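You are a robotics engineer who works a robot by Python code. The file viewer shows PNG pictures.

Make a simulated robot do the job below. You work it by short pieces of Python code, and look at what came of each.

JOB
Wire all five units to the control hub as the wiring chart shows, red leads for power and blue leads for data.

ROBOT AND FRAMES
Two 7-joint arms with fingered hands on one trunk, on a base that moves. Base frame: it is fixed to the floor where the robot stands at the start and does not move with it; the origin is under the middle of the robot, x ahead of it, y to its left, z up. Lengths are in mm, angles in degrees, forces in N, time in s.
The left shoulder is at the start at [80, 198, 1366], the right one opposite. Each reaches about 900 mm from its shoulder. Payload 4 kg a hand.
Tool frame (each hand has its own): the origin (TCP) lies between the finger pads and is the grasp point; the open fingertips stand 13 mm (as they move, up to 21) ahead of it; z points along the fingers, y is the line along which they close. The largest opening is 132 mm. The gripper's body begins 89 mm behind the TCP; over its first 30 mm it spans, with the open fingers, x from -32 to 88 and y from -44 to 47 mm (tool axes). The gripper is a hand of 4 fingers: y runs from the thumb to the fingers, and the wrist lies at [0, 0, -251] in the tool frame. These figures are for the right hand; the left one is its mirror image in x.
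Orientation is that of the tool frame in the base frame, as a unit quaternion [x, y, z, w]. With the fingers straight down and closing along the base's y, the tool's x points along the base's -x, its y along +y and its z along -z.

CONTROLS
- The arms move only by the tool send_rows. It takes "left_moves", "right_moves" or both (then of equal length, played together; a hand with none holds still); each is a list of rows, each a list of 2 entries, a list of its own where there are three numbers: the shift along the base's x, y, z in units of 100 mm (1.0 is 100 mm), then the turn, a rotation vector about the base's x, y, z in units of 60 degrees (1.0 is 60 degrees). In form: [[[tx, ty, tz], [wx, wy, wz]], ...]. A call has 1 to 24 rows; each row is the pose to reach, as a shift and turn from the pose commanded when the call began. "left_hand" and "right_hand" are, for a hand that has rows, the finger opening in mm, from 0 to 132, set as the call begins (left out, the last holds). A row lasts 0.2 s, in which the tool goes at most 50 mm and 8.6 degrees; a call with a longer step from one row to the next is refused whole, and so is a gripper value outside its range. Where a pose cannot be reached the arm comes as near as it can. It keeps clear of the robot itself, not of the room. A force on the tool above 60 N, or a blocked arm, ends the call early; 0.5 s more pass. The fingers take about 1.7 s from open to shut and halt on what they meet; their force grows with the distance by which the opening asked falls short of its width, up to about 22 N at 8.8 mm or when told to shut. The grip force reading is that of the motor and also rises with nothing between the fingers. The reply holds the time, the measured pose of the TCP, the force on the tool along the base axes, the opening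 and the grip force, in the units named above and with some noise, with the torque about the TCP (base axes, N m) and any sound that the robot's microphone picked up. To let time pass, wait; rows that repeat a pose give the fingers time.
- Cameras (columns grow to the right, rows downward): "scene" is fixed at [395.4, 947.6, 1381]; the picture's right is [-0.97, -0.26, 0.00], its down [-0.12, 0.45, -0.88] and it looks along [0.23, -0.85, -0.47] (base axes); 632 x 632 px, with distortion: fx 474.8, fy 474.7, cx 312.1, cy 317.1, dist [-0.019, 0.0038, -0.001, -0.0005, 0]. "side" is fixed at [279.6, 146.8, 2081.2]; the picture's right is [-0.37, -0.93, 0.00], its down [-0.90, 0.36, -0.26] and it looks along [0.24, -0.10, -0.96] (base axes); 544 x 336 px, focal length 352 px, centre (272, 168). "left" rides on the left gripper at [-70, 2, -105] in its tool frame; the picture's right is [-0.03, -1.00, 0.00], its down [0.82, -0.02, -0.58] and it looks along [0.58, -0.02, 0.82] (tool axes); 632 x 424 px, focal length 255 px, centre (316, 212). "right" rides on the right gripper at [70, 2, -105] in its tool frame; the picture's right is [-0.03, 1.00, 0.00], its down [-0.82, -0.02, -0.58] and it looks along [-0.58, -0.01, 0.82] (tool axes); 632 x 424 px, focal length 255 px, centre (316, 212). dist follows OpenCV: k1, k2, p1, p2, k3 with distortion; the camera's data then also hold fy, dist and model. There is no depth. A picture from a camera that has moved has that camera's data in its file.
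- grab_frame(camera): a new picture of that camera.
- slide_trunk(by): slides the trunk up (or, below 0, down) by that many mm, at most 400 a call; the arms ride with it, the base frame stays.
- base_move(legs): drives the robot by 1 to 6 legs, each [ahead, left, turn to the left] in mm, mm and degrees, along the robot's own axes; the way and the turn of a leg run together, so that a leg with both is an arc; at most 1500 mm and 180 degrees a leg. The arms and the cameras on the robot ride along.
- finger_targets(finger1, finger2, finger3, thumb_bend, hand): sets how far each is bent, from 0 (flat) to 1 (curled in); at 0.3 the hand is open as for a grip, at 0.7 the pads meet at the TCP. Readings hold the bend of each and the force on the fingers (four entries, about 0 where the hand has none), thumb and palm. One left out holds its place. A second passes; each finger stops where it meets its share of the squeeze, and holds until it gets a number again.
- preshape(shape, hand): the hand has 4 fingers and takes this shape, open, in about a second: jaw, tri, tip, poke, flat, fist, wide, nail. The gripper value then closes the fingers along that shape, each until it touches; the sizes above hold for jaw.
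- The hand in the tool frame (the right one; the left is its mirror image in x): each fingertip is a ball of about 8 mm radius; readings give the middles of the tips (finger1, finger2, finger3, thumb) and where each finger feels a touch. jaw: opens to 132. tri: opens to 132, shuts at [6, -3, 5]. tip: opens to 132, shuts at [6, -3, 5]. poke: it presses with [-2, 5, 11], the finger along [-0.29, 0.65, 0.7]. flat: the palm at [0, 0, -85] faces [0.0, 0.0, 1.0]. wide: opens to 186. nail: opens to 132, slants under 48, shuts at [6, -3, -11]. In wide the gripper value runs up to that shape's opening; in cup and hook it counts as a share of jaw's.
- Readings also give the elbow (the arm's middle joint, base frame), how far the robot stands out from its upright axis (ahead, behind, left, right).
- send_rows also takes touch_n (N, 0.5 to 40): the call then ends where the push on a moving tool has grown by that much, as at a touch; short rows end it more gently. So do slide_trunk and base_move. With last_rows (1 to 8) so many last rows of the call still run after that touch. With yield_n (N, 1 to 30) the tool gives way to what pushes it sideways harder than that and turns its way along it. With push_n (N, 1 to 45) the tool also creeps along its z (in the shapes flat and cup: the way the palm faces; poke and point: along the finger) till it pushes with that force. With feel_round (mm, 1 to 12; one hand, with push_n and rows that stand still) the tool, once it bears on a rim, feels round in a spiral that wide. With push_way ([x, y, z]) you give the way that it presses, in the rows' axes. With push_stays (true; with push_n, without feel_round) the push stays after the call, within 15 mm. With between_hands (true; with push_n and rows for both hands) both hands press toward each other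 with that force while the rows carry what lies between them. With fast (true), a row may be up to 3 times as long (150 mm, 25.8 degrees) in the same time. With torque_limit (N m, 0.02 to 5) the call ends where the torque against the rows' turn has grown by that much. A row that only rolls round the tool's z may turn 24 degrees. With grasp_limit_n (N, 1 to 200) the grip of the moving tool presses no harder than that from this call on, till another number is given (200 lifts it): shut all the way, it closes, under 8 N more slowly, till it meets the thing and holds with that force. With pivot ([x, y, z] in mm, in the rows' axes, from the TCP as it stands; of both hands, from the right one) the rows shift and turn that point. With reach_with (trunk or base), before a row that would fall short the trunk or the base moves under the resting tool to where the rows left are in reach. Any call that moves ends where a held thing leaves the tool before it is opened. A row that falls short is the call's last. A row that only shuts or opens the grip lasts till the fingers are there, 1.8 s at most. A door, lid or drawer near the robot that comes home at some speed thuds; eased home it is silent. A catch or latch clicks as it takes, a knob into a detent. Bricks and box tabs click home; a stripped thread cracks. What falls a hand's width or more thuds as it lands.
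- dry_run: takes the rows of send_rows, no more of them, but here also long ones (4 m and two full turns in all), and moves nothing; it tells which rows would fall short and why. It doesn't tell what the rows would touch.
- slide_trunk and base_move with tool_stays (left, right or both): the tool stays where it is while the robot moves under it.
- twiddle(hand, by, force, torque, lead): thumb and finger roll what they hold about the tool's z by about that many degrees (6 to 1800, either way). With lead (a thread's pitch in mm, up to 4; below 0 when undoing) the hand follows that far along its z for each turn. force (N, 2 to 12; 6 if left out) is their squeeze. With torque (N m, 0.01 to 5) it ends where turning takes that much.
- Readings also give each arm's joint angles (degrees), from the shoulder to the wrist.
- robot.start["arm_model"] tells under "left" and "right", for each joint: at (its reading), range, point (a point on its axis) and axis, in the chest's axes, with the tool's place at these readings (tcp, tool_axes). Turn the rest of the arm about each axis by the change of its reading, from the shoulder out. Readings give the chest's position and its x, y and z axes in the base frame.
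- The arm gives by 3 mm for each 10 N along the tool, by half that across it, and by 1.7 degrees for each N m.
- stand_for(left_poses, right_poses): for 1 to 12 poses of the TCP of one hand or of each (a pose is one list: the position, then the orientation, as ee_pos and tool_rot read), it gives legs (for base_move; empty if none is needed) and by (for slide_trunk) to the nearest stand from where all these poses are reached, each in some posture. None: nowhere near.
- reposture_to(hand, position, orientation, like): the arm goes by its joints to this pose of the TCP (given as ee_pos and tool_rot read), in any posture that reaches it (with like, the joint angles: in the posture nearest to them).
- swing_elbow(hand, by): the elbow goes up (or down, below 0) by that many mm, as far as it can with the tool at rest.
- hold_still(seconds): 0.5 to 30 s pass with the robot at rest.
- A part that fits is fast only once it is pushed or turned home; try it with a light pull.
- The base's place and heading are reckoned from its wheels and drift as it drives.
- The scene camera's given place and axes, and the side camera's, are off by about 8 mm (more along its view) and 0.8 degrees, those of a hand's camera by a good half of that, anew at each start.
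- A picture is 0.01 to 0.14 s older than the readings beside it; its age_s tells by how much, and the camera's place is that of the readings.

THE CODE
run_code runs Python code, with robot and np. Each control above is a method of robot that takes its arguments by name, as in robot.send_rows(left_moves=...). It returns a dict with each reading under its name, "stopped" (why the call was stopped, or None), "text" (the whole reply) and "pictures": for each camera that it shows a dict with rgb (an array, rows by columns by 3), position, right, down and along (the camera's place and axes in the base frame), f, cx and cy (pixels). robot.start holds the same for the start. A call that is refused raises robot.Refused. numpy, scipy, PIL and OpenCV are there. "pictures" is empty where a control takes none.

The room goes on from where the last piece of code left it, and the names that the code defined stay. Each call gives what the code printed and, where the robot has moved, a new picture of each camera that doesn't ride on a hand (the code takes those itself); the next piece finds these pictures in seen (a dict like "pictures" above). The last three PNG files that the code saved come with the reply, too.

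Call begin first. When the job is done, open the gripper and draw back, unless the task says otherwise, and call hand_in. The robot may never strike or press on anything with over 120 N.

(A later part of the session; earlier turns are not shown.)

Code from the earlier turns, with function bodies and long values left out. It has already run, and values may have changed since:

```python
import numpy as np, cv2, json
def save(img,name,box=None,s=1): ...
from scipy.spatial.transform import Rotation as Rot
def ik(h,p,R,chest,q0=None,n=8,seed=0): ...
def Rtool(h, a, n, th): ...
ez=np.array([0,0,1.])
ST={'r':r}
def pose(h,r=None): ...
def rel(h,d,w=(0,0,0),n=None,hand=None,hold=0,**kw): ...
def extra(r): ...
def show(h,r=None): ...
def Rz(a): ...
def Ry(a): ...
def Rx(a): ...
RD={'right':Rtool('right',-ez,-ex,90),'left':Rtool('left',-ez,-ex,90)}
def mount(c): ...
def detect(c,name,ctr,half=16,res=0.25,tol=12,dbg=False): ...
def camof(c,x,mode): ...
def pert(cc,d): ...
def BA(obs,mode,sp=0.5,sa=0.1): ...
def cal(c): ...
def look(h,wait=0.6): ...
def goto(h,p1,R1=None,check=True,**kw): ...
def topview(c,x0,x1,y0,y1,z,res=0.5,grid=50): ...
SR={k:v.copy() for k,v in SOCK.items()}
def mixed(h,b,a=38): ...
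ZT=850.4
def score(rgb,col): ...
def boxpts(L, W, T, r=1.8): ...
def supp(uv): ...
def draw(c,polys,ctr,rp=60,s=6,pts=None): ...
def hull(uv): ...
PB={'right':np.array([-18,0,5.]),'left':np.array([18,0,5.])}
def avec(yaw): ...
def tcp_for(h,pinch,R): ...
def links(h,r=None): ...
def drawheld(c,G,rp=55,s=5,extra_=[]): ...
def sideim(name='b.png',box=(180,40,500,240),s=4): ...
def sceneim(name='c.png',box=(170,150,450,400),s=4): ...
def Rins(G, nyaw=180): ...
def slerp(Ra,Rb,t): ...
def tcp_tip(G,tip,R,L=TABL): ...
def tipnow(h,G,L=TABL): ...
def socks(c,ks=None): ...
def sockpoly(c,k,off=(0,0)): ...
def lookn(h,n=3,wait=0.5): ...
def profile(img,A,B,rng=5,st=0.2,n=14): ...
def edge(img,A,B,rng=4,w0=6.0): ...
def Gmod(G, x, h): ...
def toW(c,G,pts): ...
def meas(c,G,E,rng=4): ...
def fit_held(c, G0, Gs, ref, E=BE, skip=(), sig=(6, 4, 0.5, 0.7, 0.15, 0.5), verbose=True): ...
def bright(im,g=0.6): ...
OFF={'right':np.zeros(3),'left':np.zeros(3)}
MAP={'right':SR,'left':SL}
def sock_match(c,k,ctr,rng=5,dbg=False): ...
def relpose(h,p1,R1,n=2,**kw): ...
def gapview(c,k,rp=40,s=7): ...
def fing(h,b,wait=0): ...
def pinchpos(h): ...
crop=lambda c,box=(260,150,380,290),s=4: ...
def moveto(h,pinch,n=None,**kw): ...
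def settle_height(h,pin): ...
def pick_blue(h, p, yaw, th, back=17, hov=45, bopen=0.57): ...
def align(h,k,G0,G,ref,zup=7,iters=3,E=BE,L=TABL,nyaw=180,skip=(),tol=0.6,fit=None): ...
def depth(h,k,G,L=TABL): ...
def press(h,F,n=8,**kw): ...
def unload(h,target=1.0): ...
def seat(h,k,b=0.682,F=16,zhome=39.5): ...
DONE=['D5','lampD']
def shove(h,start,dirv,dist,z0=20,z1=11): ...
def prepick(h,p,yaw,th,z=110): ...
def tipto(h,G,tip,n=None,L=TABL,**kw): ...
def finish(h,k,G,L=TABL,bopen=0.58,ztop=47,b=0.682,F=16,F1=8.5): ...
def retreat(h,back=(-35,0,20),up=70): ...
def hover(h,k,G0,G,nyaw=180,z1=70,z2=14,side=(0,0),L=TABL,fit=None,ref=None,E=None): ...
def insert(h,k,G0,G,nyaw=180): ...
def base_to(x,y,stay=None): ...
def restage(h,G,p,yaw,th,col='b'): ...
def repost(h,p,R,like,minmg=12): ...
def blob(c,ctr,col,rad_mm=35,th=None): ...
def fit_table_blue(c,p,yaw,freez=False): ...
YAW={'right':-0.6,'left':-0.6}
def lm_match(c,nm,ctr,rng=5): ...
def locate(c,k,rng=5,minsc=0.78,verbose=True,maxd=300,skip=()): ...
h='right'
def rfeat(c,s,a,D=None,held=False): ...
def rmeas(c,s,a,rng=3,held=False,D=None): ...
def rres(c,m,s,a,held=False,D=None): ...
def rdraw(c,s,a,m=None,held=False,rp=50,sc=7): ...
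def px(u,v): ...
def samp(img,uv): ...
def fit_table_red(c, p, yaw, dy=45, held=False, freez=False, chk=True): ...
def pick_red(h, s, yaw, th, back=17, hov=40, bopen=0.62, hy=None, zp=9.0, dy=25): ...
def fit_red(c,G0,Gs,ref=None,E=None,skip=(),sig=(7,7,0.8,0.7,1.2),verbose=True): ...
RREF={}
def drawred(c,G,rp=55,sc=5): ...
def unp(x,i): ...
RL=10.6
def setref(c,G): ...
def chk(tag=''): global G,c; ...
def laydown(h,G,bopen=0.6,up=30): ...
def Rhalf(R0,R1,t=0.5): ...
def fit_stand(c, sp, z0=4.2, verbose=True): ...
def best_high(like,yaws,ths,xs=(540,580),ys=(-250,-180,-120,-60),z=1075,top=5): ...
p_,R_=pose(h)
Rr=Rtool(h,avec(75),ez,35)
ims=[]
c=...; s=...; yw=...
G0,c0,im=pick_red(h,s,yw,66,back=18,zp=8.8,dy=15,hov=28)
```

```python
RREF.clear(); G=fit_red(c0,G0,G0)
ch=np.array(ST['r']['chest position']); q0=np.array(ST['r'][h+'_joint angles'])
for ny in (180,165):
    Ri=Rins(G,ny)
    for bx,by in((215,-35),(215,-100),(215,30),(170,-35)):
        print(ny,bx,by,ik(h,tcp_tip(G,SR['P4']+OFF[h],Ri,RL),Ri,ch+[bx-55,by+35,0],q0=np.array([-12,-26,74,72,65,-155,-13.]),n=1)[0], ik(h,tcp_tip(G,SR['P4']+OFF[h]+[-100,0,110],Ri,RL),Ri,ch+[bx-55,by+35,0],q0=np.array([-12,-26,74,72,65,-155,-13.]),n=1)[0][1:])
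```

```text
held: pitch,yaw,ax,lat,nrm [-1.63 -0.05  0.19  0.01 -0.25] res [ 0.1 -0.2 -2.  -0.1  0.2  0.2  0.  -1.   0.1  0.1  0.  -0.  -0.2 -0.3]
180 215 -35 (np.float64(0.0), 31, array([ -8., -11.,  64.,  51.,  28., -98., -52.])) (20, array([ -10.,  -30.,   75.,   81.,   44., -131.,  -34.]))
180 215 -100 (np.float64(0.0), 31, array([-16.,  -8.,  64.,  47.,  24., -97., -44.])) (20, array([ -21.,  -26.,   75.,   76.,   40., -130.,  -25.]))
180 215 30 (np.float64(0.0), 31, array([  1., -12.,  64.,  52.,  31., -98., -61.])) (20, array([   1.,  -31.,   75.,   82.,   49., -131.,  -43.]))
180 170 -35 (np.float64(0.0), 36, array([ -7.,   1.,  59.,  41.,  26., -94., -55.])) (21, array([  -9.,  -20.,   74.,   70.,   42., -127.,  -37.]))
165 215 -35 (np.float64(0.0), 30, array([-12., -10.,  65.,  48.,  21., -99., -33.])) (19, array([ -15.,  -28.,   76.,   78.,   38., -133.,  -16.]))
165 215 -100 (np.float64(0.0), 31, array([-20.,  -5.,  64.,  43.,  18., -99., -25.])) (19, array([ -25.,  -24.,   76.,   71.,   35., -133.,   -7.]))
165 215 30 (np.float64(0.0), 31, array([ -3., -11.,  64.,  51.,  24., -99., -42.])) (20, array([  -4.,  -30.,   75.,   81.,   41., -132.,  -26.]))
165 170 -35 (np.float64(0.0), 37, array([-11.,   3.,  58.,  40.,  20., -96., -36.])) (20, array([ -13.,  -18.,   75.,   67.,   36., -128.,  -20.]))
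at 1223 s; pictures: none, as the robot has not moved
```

```python
ims=[]
moveto(h,pinchpos(h)+[0,-5,25]); Ri=Rins(G,170); Rm=Rhalf(pose(h)[1],Ri)
goto(h,tcp_for(h,[560,-120,ZT+70],Rm),Rm,step=20); ims.append(chk())
goto(h,tcp_tip(G,[575,-170,ZT+90],Ri,RL),Ri,step=20); ims.append(chk()); show(h)
save(np.hstack(ims),'b.png'); save(bright(c['rgb']),'a.png',s=2); sceneim(box=(250,170,410,330),s=6)
```

```text
held: pitch,yaw,ax,lat,nrm [ 0.05 -0.67 -0.41  0.39  0.58] res [-1.4  0.  -0.2  0.2  0.7  0.3  0.  -0.8  0.1 -0.1 -0.2 -0.1 -0.1 -0.6]
     [ 563. -119.  922.] [[-17.6, 14.0, 4.0], [-17.6, -13.9, 4.9]] [6.7, 6.8] [-0.16, 0.05, -0.15]
held: pitch,yaw,ax,lat,nrm [-2.09 -0.41 -0.81  0.24  0.91] res [-1.1  0.4 -0.4  0.4 -1.3  0.1 -0.1  1.2 -0.  -1.1 -0.  -0.   1.   0.2]
     [ 574. -171.  966.] [[-17.6, 14.0, 4.0], [-17.6, -13.9, 4.9]] [6.7, 6.8] [0.14, 0.06, -0.01]
right [555.6, -167.8, 964.0] F [0.7, 0.2, 0.8] open 39.0 ff [0.1, 6.7, 6.8, 0.1, 0.1, 0.1] q [-13.8, -24.8, 55.5, 86.7, 32.0, -118.3, -28.9] elb [180.1, -225.8, 1088.0] ['stops so far: 1']
at 1231 s; pictures: scene, side, b.png, a.png, c.png
```

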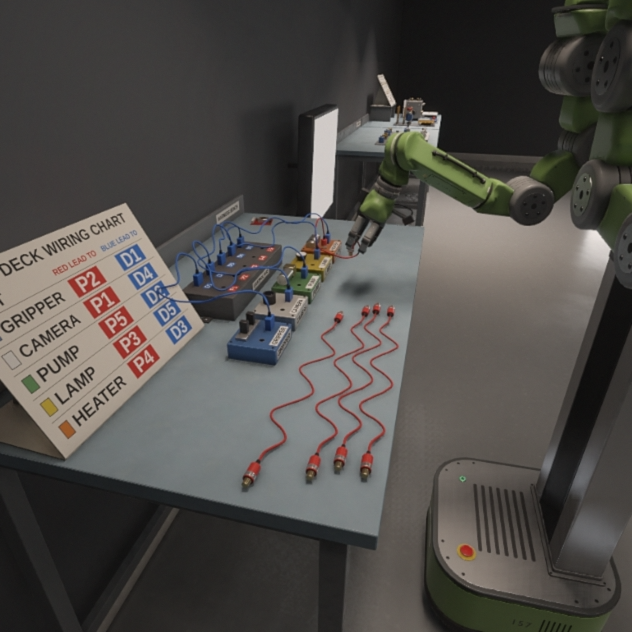

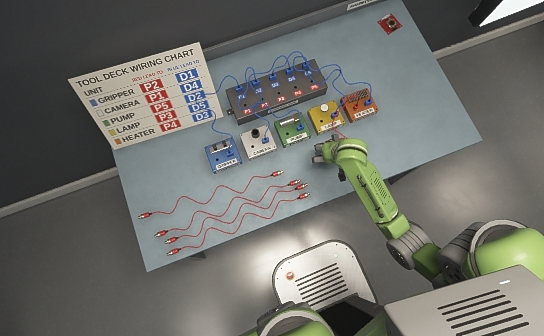

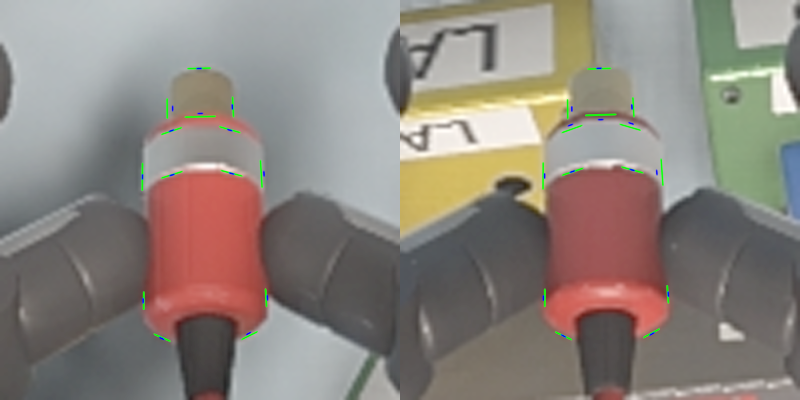

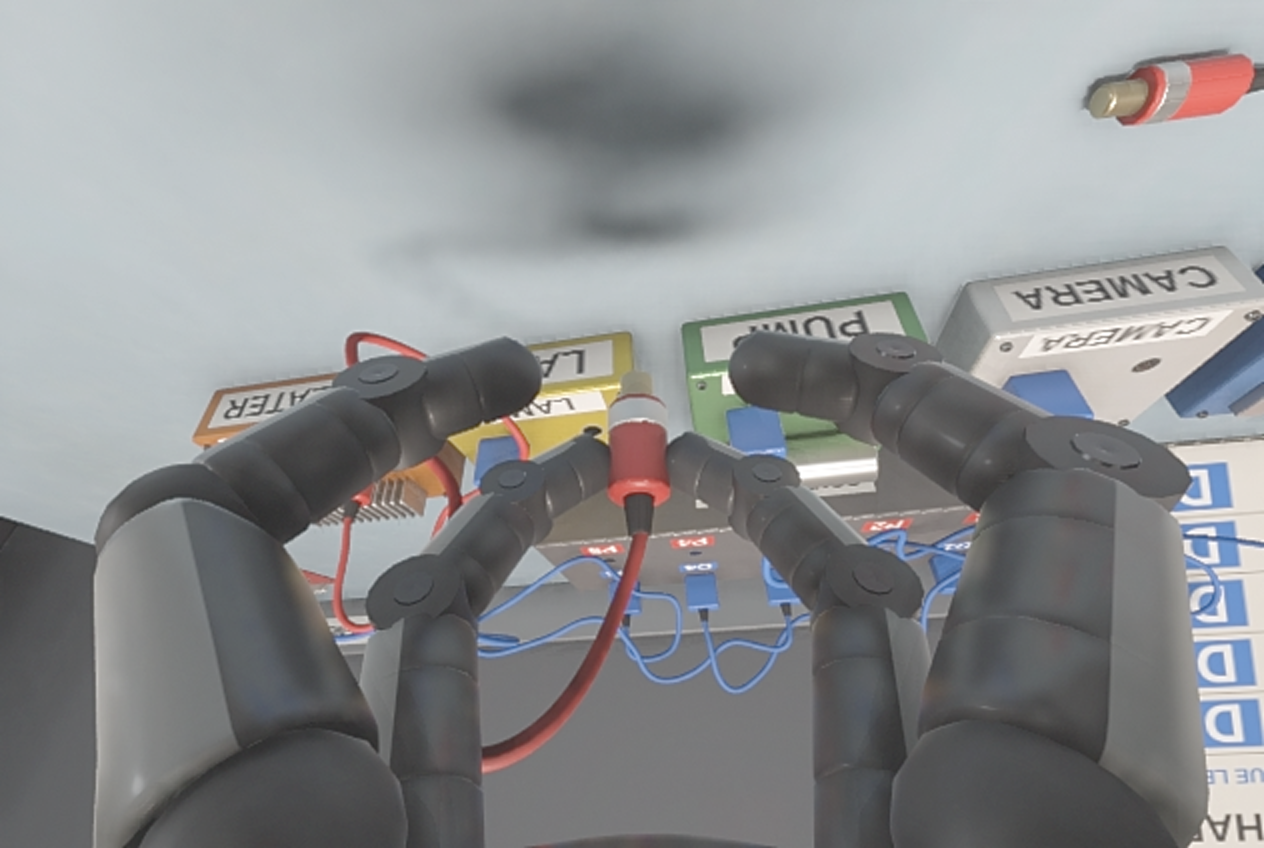

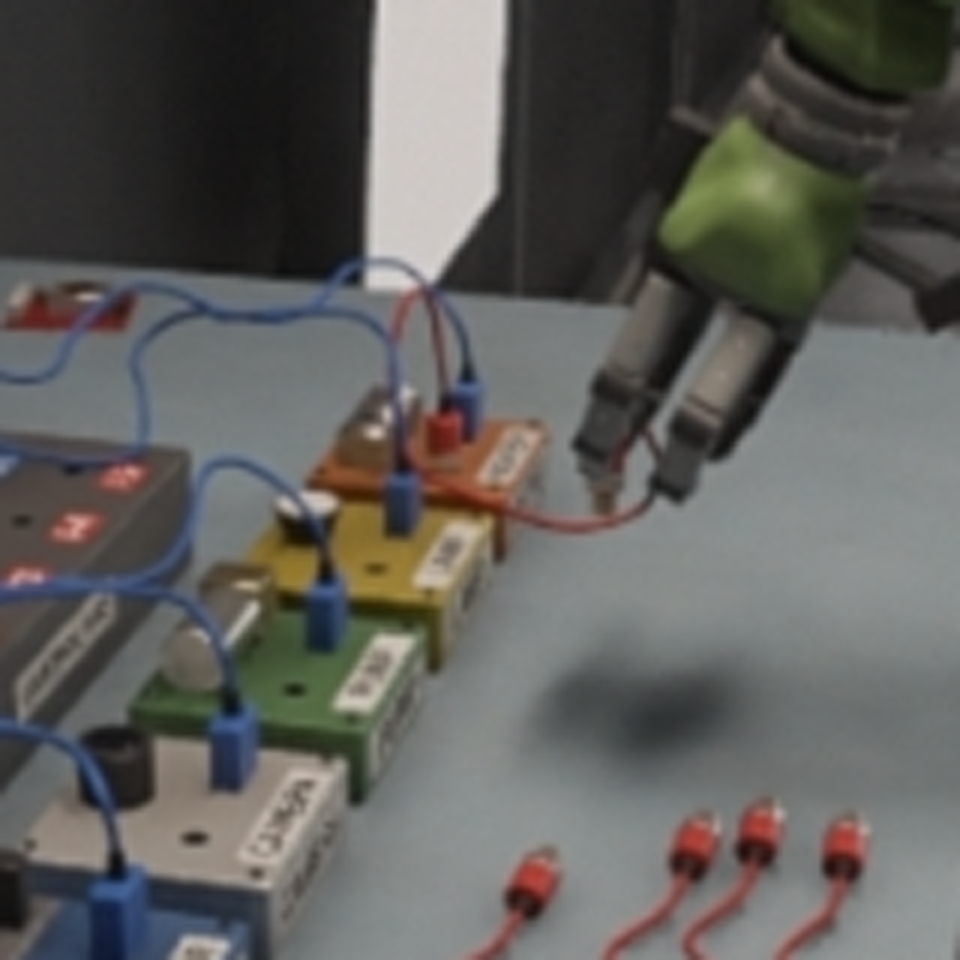

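```python
goto(h,tcp_tip(G,[600,-165,1030],Ri,RL),Ri,step=20)
base_to(185,-35); chk()
k='P4'
goto(h,tcp_tip(G,SR[k]+OFF[h]+[-30,0,100],Ri,RL),Ri,step=15); im=chk()
sp,sy,ob=locate(c,k,rng=12); show(h)
save(bright(c['rgb']),'a.png',s=2); sceneim(box=(200,150,360,310),s=6)
```

```text
base [182.8, -37.5, -0.5] None ['stops so far: 1']
held: pitch,yaw,ax,lat,nrm [-0.09 -1.11 -0.57  0.22  0.88] res [ 0.4  0.  -0.1 -0.4  0.   0.2  0.1  1.4  0.1 -0.6 -0.3 -0.2  0.4 -0.5]
     [ 729. -165. 1057.] [[-17.6, 14.0, 4.0], [-17.6, -13.9, 4.9]] [6.7, 6.8] [-0.36, 0.18, 0.08]
held: pitch,yaw,ax,lat,nrm [-1.13 -1.22 -0.07  0.2   0.23] res [ 0.2  2.  -0.  -0.3 -2.1  0.1  0.1  1.4  0.1 -0.4 -0.1 -0.2  0.4 -0.1]
     [ 807. -172. 1038.] [[-17.6, 14.0, 4.0], [-17.6, -13.9, 4.9]] [6.8, 6.6] [-0.16, -0.05, -0.4]
sock P4 off [ -2.83 -14.73  -0.99  -1.2 ] P1:0.94 P3:0.94 P4:0.91 P5:0.81 LD1:0.94 LP2:0.93 LD2:0.89 LP3:0.96 LD3:0.95 LP4:0.96 LD4:0.95 LP5:0.96 res 0.5
right [788.4, -168.6, 1036.2] F [-1.1, 0.4, 0.6] open 39.0 ff [0.1, 6.8, 6.6, 0.0, 0.1, 0.0] q [-10.4, -0.5, 57.2, 66.0, 37.6, -126.0, -28.0] elb [419.4, -204.6, 1137.4] ['stops so far: 1']
at 1237 s; pictures: scene, side, a.png, c.png
```

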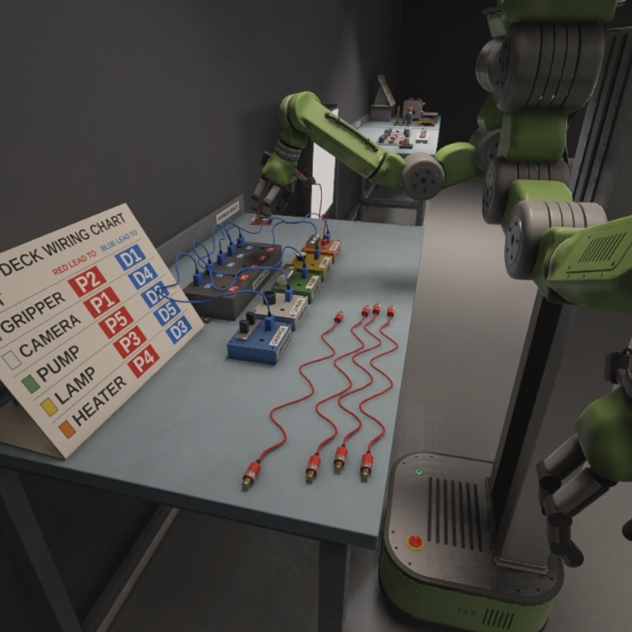

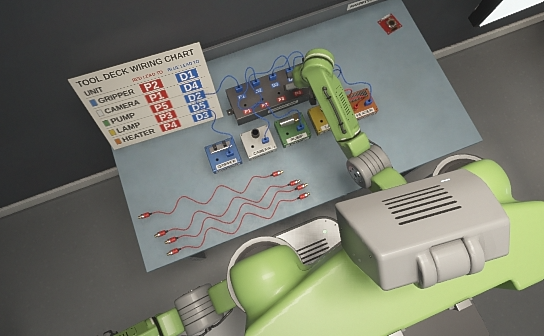

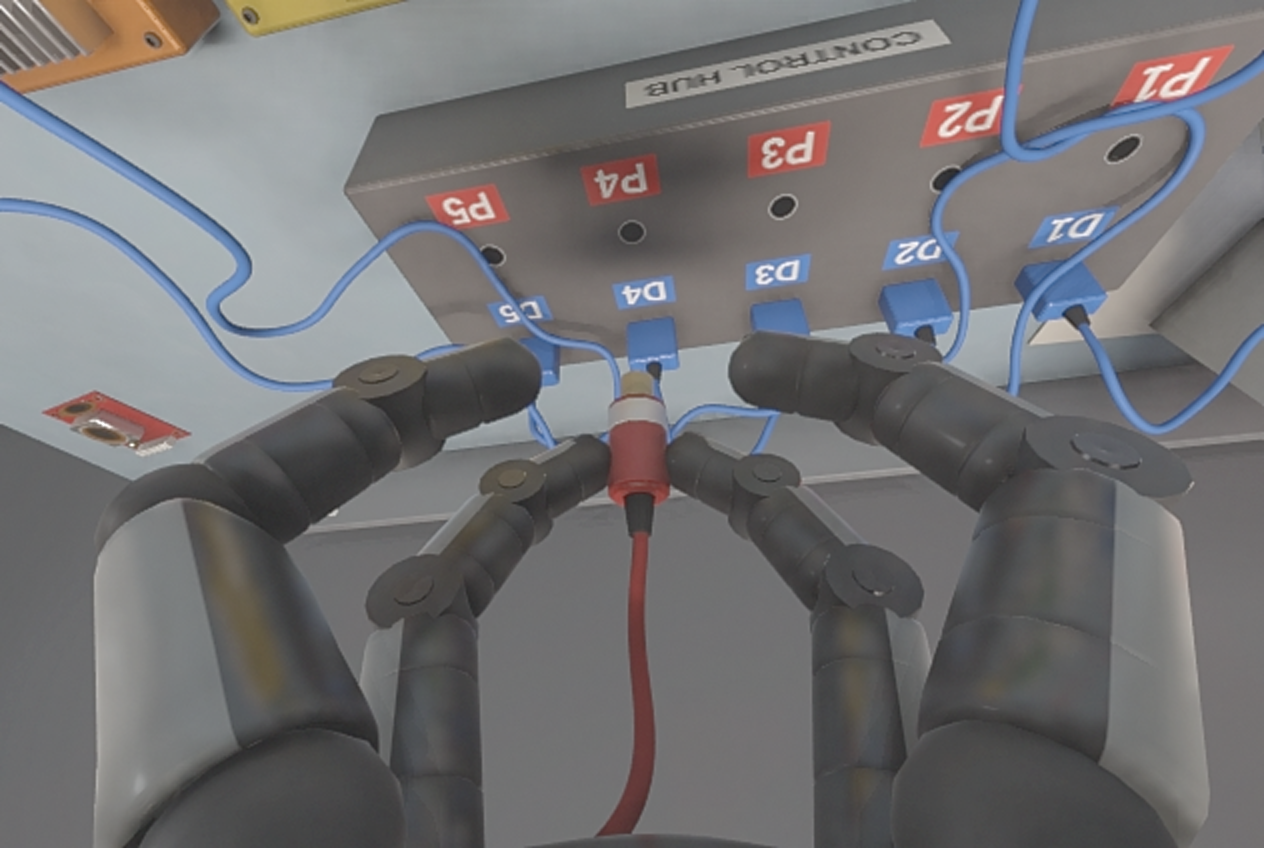

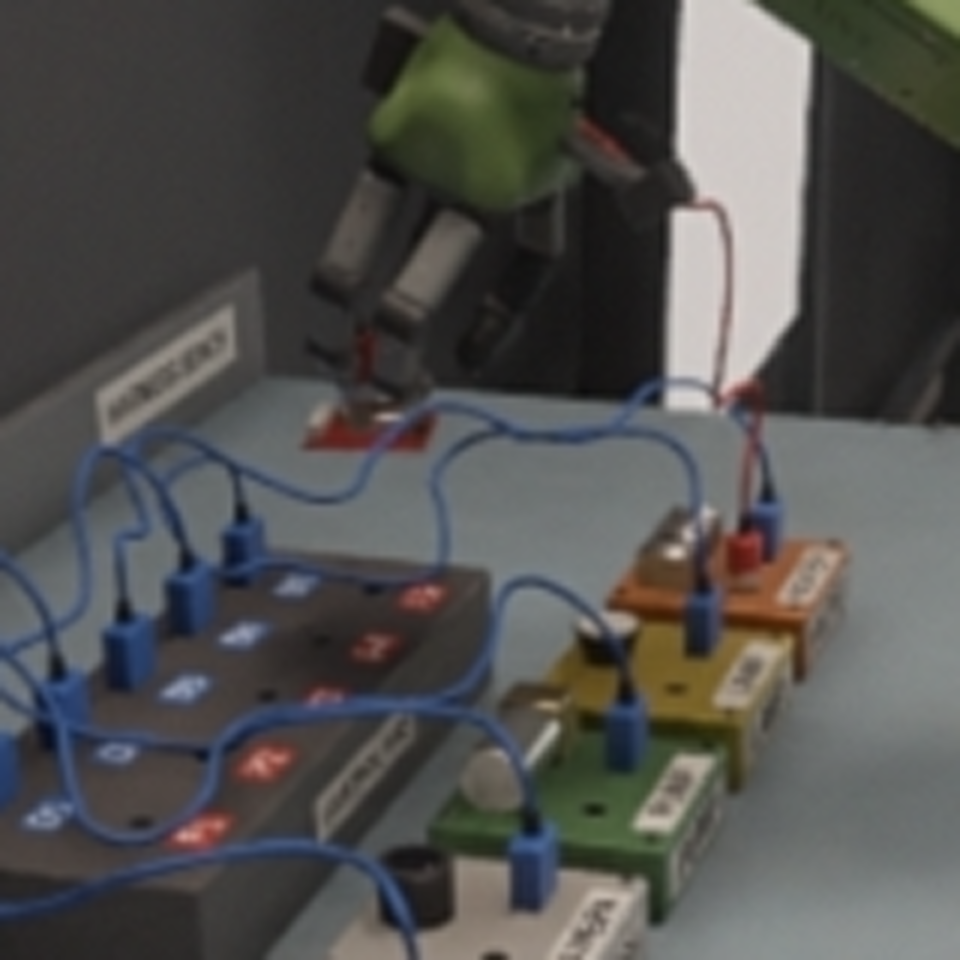

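```python
OFF[h]=sp-SR[k]; YAW[h]=sy
def enter_red(k,nyaw,bias=0.7,zup=5):
    global G,c,sp
    for it in range(4):
        c=lookn(h,2); G=fit_red(c,G0,G); sp_,sy,ob=locate(c,k,verbose=False)
        if len(ob): sp=sp_; OFF[h]=sp-MAP[h][k]
        tg=sp+bias*avec(nyaw); e=tipnow(h,G,RL)-tg; R1=Rins(G,nyaw); da=np.degrees(Rot.from_matrix(R1@pose(h)[1].T).magnitude())
        print('  err',e.round(1),'angle',round(da,1),[o[0] for o in ob])
        if it==3 or (np.linalg.norm(e[:2])<0.8 and da<2.5 and e[2]<zup+3): break
        if da<2: R1=pose(h)[1]
        relpose(h,tcp_tip(G,tg+[0,0,zup],R1,RL),R1)
    im1=drawred(c,G,50,5); press(h,4,n=11); e,c,sp_=depth(h,k,G,RL); save(np.hstack([im1,drawred(c,G,50,5)]),'b.png'); return e
goto(h,tcp_tip(G,sp+[0,0,22],Ri,RL),Ri,step=14)
e=enter_red(k,170)
```

```text
held: pitch,yaw,ax,lat,nrm [-2.5  -0.4  -0.55  0.1   0.92] res [-0.1 -0.5 -0.3  0.2  0.3  0.1  0.   1.3  0.  -1.7  0.2 -0.2  0.5  0.7]
  err [ 0.   0.  22.3] angle 1.1 ['P3', 'P4', 'LD2', 'LP3', 'LP4', 'LP5']
held: pitch,yaw,ax,lat,nrm [-0.17 -0.71 -0.07  0.2   0.45] res [ 0.2  1.4 -0.2 -0.4 -0.3  0.   0.2 -0.2  0.3 -0.1  0.3 -0.1  0.2  0.8]
  err [-1.   0.3  5.1] angle 1.5 ['LD2', 'LP4', 'LP5']
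held: pitch,yaw,ax,lat,nrm [ 0.1  -0.67  0.    0.15  0.26] res [ 0.2  1.6 -0.1 -0.4 -0.2  0.   0.2 -0.2  0.2 -0.2  0.3 -0.3  0.1  0.7]
  err [0.2 0.2 5.4] angle 1.7 ['LD2', 'LP3', 'LP4', 'LP5']
  press 4 None ['stops so far: 1']
  tip-sock [ 0.14 -0.39 -3.22] F [-0.1, 0.19, 3.15] ff [0.1, 7.4, 7.1, 0.0, 0.0, 0.1] n 1
at 1245 s; pictures: scene, side, b.png
```

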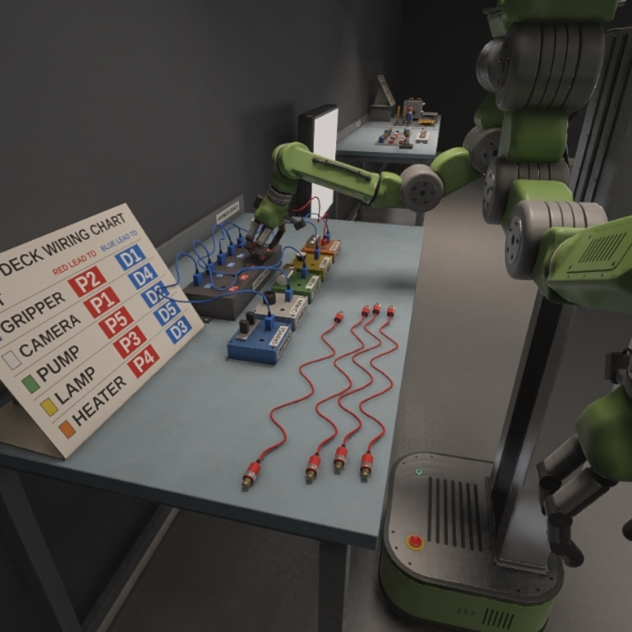

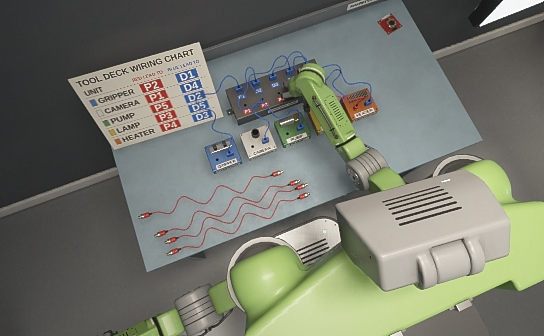

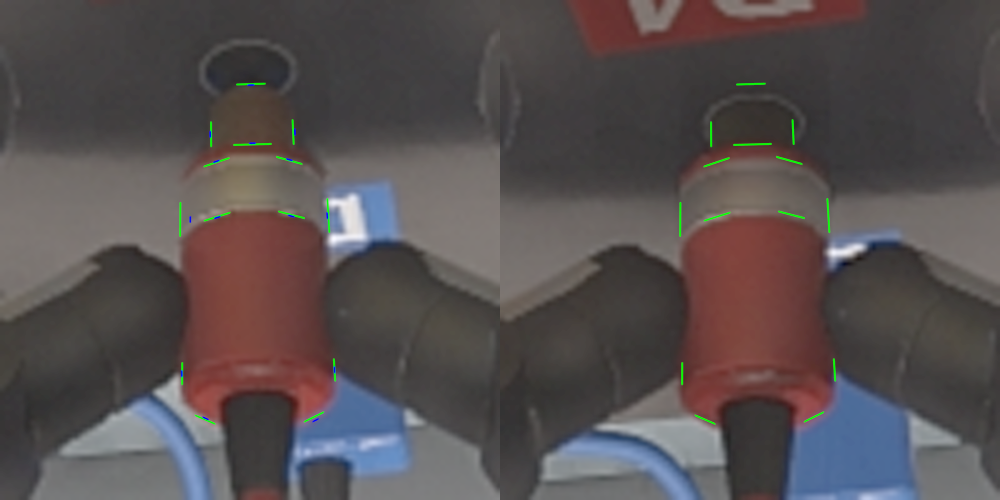

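```python
def finish_red(k,F1=8.5,F=17):
    global c,sp
    press(h,F1,n=7); e,c,sp_=depth(h,k,G,RL); ims=[drawred(c,G,55,3)]
    if e[2]>-5: print('NOT IN'); save(ims[0],'a.png',s=2); return False
    unload(h); fing(h,0.625,0.5)
    moveto(h,sp+[0,0,46]); c=lookn(h,2); sp_,sy,ob=locate(c,k,skip=(k,),verbose=False); x,im0=fit_stand(c,sp_); ims.append(cv2.resize(im0,(330,330)))
    tg=np.r_[x[:2],sp[2]]; e=pinchpos(h)-tg; print('  over top',e)
    if np.linalg.norm(e[:2])>1.3: rel(h,-e*[0.8,0.8,0]); c=lookn(h,1); print('  over top',pinchpos(h)-tg)
    r=fing(h,0.695,0.5); heard=[]
    r=press(h,5,n=10); heard+=extra(r); r=press(h,F,n=10); heard+=extra(r); c=lookn(h,2); r=ST['r']; heard+=extra(r)
    print('  pinch',pinchpos(h)-tg,r[h+'_finger forces'],r[h+'_mean force']); ims.append(bright(draw(c,[],x+[0,0,12],55,3)))
    ok=any('snap' in t for t in heard)
    unload(h); rel(h,[0,0,3]); fing(h,0.61); c=lookn(h,2); x,im=fit_stand(c,sp_,0.3); ims.append(cv2.resize(im,(330,330))); save(np.hstack(ims),'a.png')
    if ok: DONE.append(k)
    print('seated',ok); return ok
ok=finish_red(k)
```

```text
press 8.5 None ['stops so far: 1']
  tip-sock [ 0.77 -0.14 -7.36] F [0.37, -0.11, 7.25] ff [0.1, 8.4, 8.5, 0.1, 0.0, 0.1] n 1
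  standing [ 0.4 -0.5  5.1] res [-0.1  0.1 -0.  -0.4 -1.6  0.4 -2.6  0.6 -0.1  2.5  0.1]
  over top [ 0.07  1.41 45.48]
  over top [-3.03  0.91 46.08]
  press 5 None ['stops so far: 1']
  press 17 None ['heard: snap', 'stops so far: 1']
  pinch [-1.58  0.22 31.25] [0.0, 7.6, 11.2, 0.0, 0.0, 0.0] [-1.82, -1.1, 15.23]
  standing [-0.1  1.1 -1.9] res [-0.3 -0.1  0.3 -0.1 -1.3 -0.   0.3  0.2  0.2 -0.3  0.1]
seated True
at 1265 s; pictures: scene, side, a.png
```

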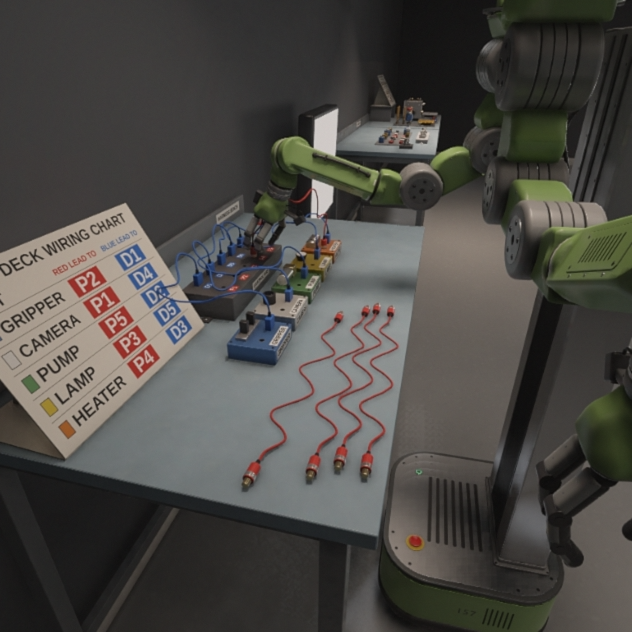

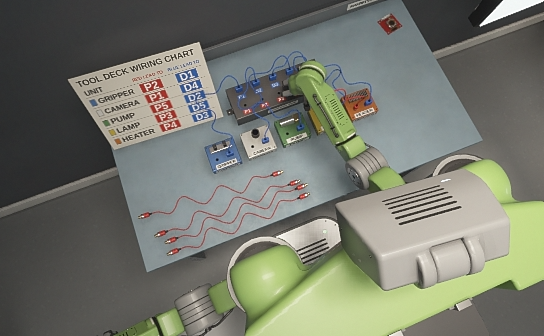

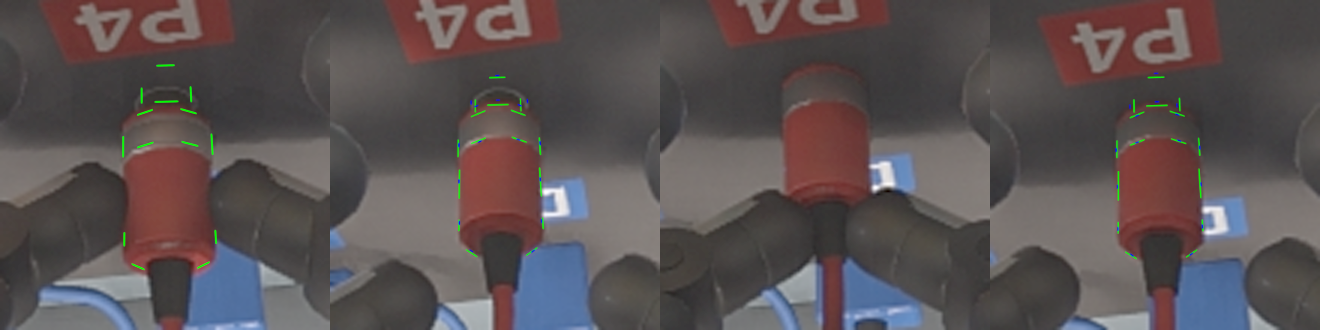

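```python
moveto(h,pinchpos(h)+[-30,5,25],touch_n=4); moveto(h,pinchpos(h)+[-10,20,110]); c=lookn(h,1); save(bright(c['rgb']),'a.png',s=2)
goto(h,tcp_for(h,[740,-90,1090],pose(h)[1]),step=20); show(h); sceneim(box=(180,140,380,340),s=5)
```

```text
right [722.5, -87.4, 1086.8] F [0.9, 0.5, -0.2] open 38.5 ff [0.0, 0.1, 0.1, 0.0, 0.0, 0.0] q [-24.3, -11.4, 74.5, 65.3, 40.4, -139.3, -8.4] elb [383.2, -179.9, 1156.9] ['stops so far: 1']
at 1272 s; pictures: scene, side, a.png, c.png
```

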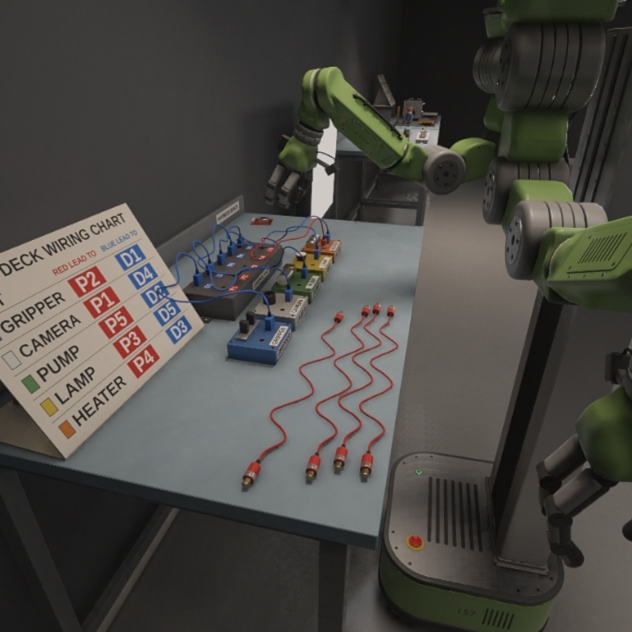

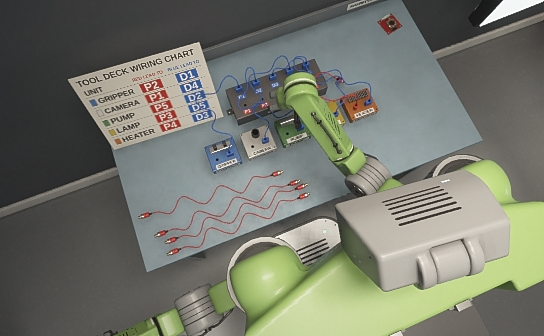

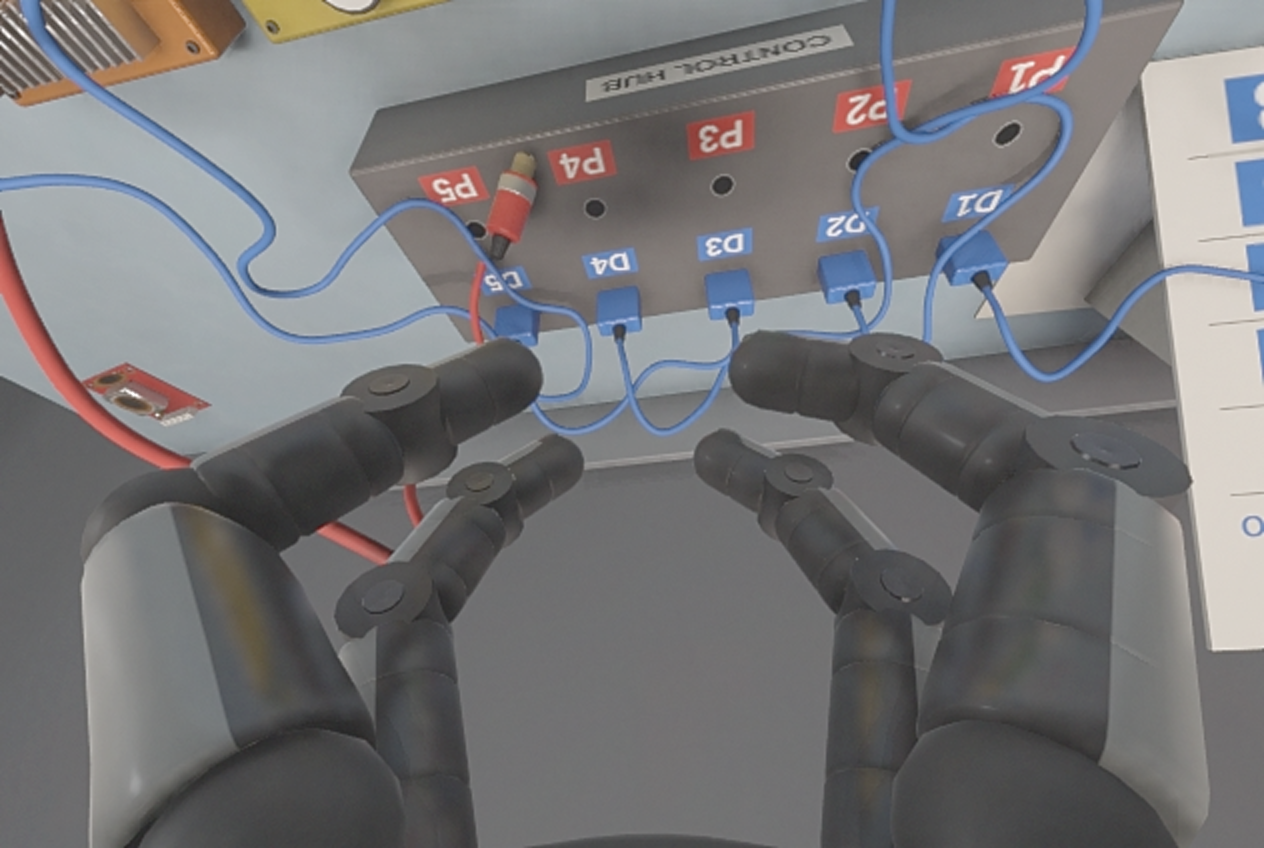

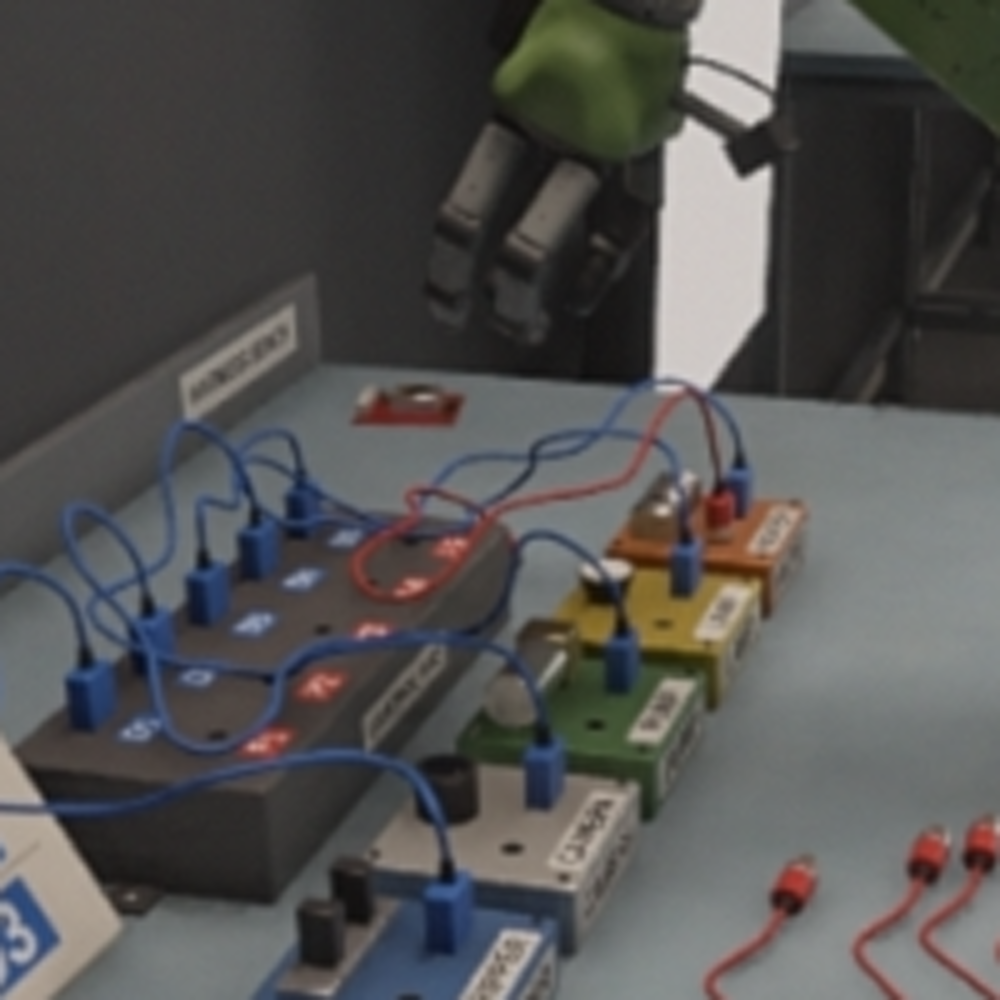

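```python
DONE.remove('P4')
c=lookn(h,2); save(bright(c['rgb']),'a.png',s=2)
base_to(60,-35)
sideim(box=(240,20,420,160),s=7); sceneim(box=(200,190,360,310),s=7)
```

```text
base [59.3, -34.3, -0.7] None ['stops so far: 1']
at 1274 s; pictures: scene, side, a.png, b.png, c.png
```

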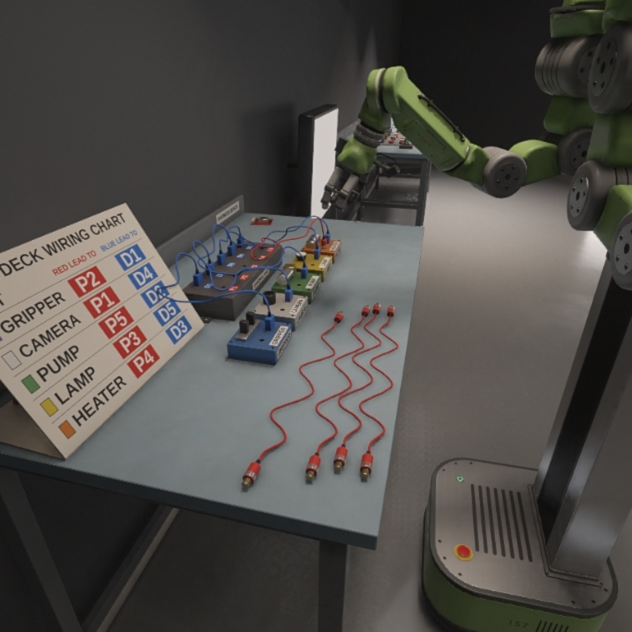

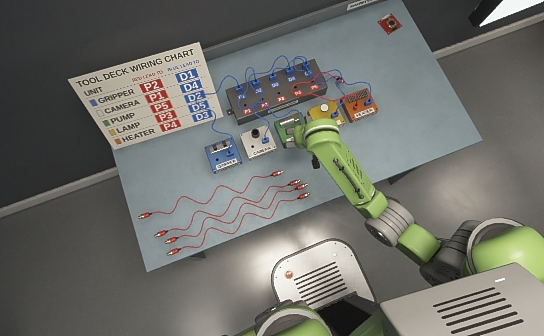

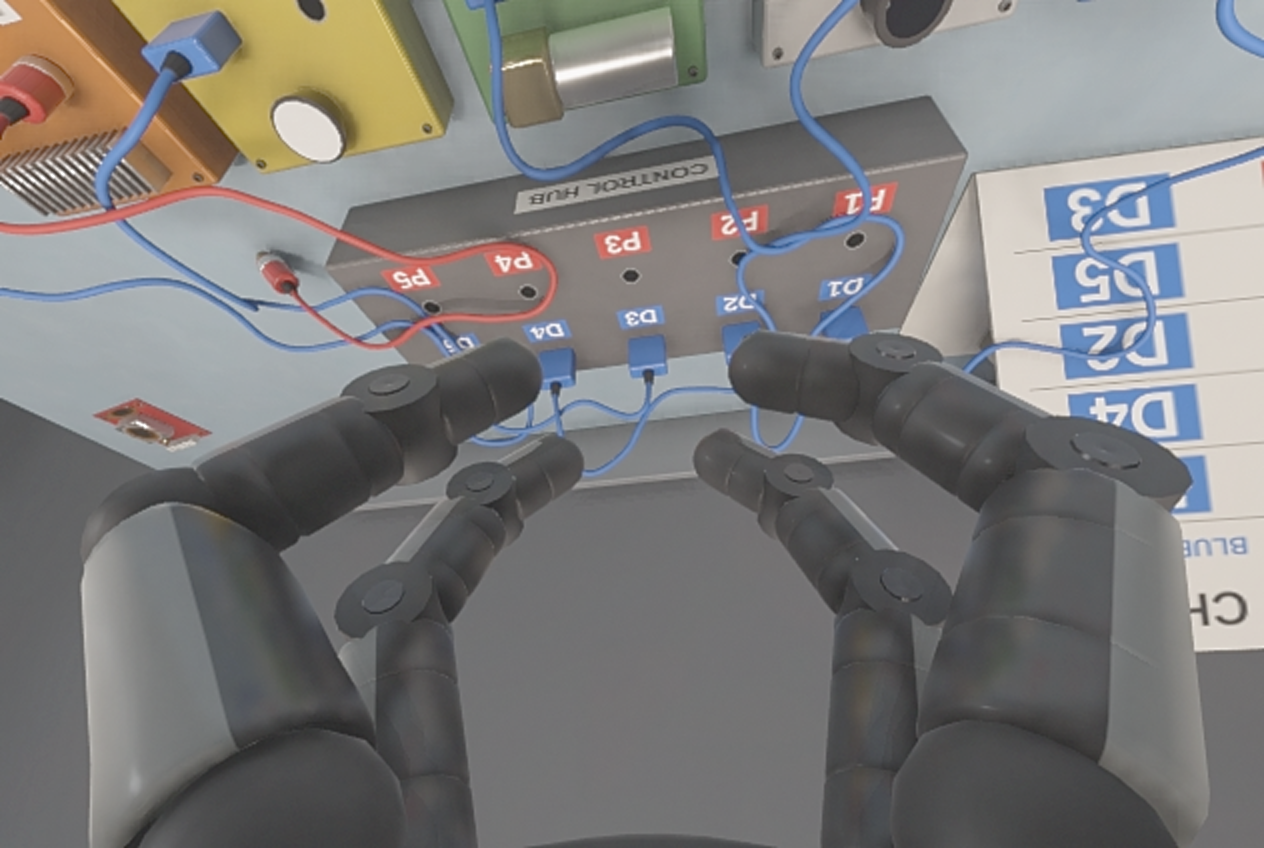

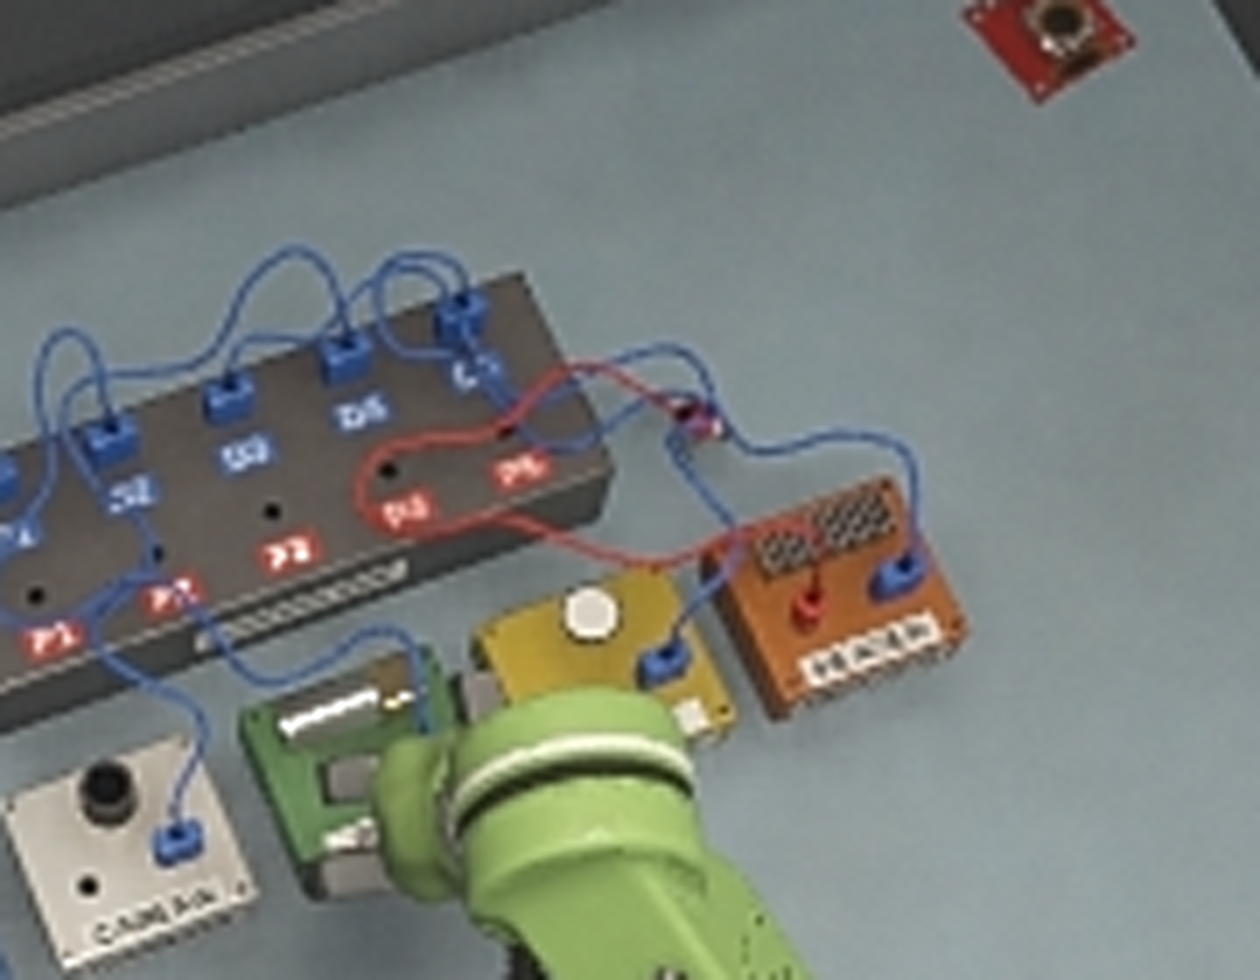

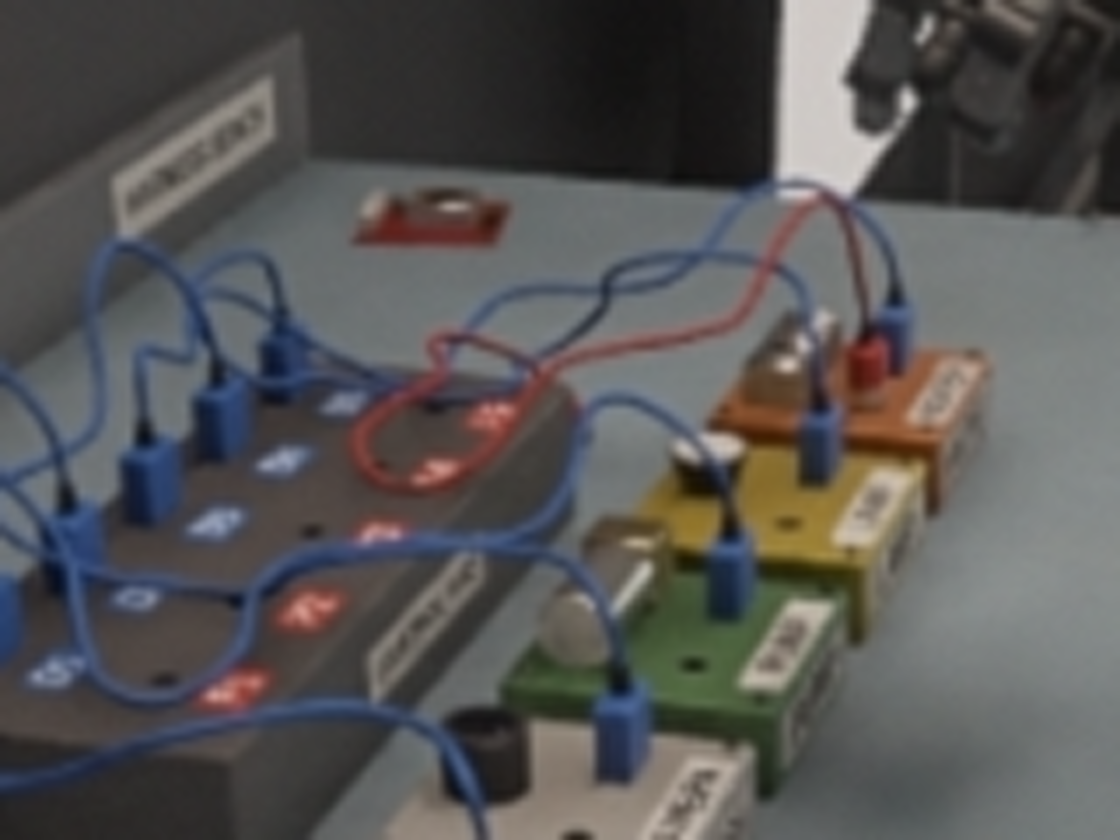

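```python
cA=c
base_to(170,-120)
R1=Ry(-5)@RD[h]
goto(h,[770,-320,1075],R1,step=20); c1=lookn(h,2); sp,sy,ob=locate(c1,'P5',rng=12); save(bright(c1['rgb']),'a.png',s=2); show(h)
goto(h,[770,-420,1075],R1,step=20); c2=lookn(h,2); save(bright(c2['rgb']),'b.png',s=2); show(h)
```

```text
base [171.6, -117.9, 0.3] None ['stops so far: 1']
goto off right 4.6 0.4 ["right joints allow a turn about the tool's z of: [210.0, -150.0]", 'stops so far: 1']
sock P5 off [ -4.77 -14.64  -0.32  -1.35] P3:0.95 P4:0.94 P5:0.88 LP2:0.96 LD2:0.85 LP3:0.97 LD3:0.89 LP4:0.96 LP5:0.96 res 1.0
right [766.3, -318.7, 1076.4] F [0.6, 0.3, -0.2] open 38.5 ff [0.0, 0.1, 0.0, 0.0, 0.0, 0.0] q [1.2, 11.0, 70.7, 37.1, 62.2, -150.0, -28.9] elb [458.4, -316.8, 1212.6] ['stops so far: 1']
right [771.4, -420.0, 1074.4] F [1.1, 0.4, -0.1] open 38.5 ff [0.0, 0.1, 0.0, 0.0, 0.1, 0.0] q [12.5, 16.2, 64.8, 37.1, 61.7, -148.6, -41.1] elb [466.7, -360.2, 1213.2] ['stops so far: 1']
at 1281 s; pictures: scene, side, a.png, b.png
```

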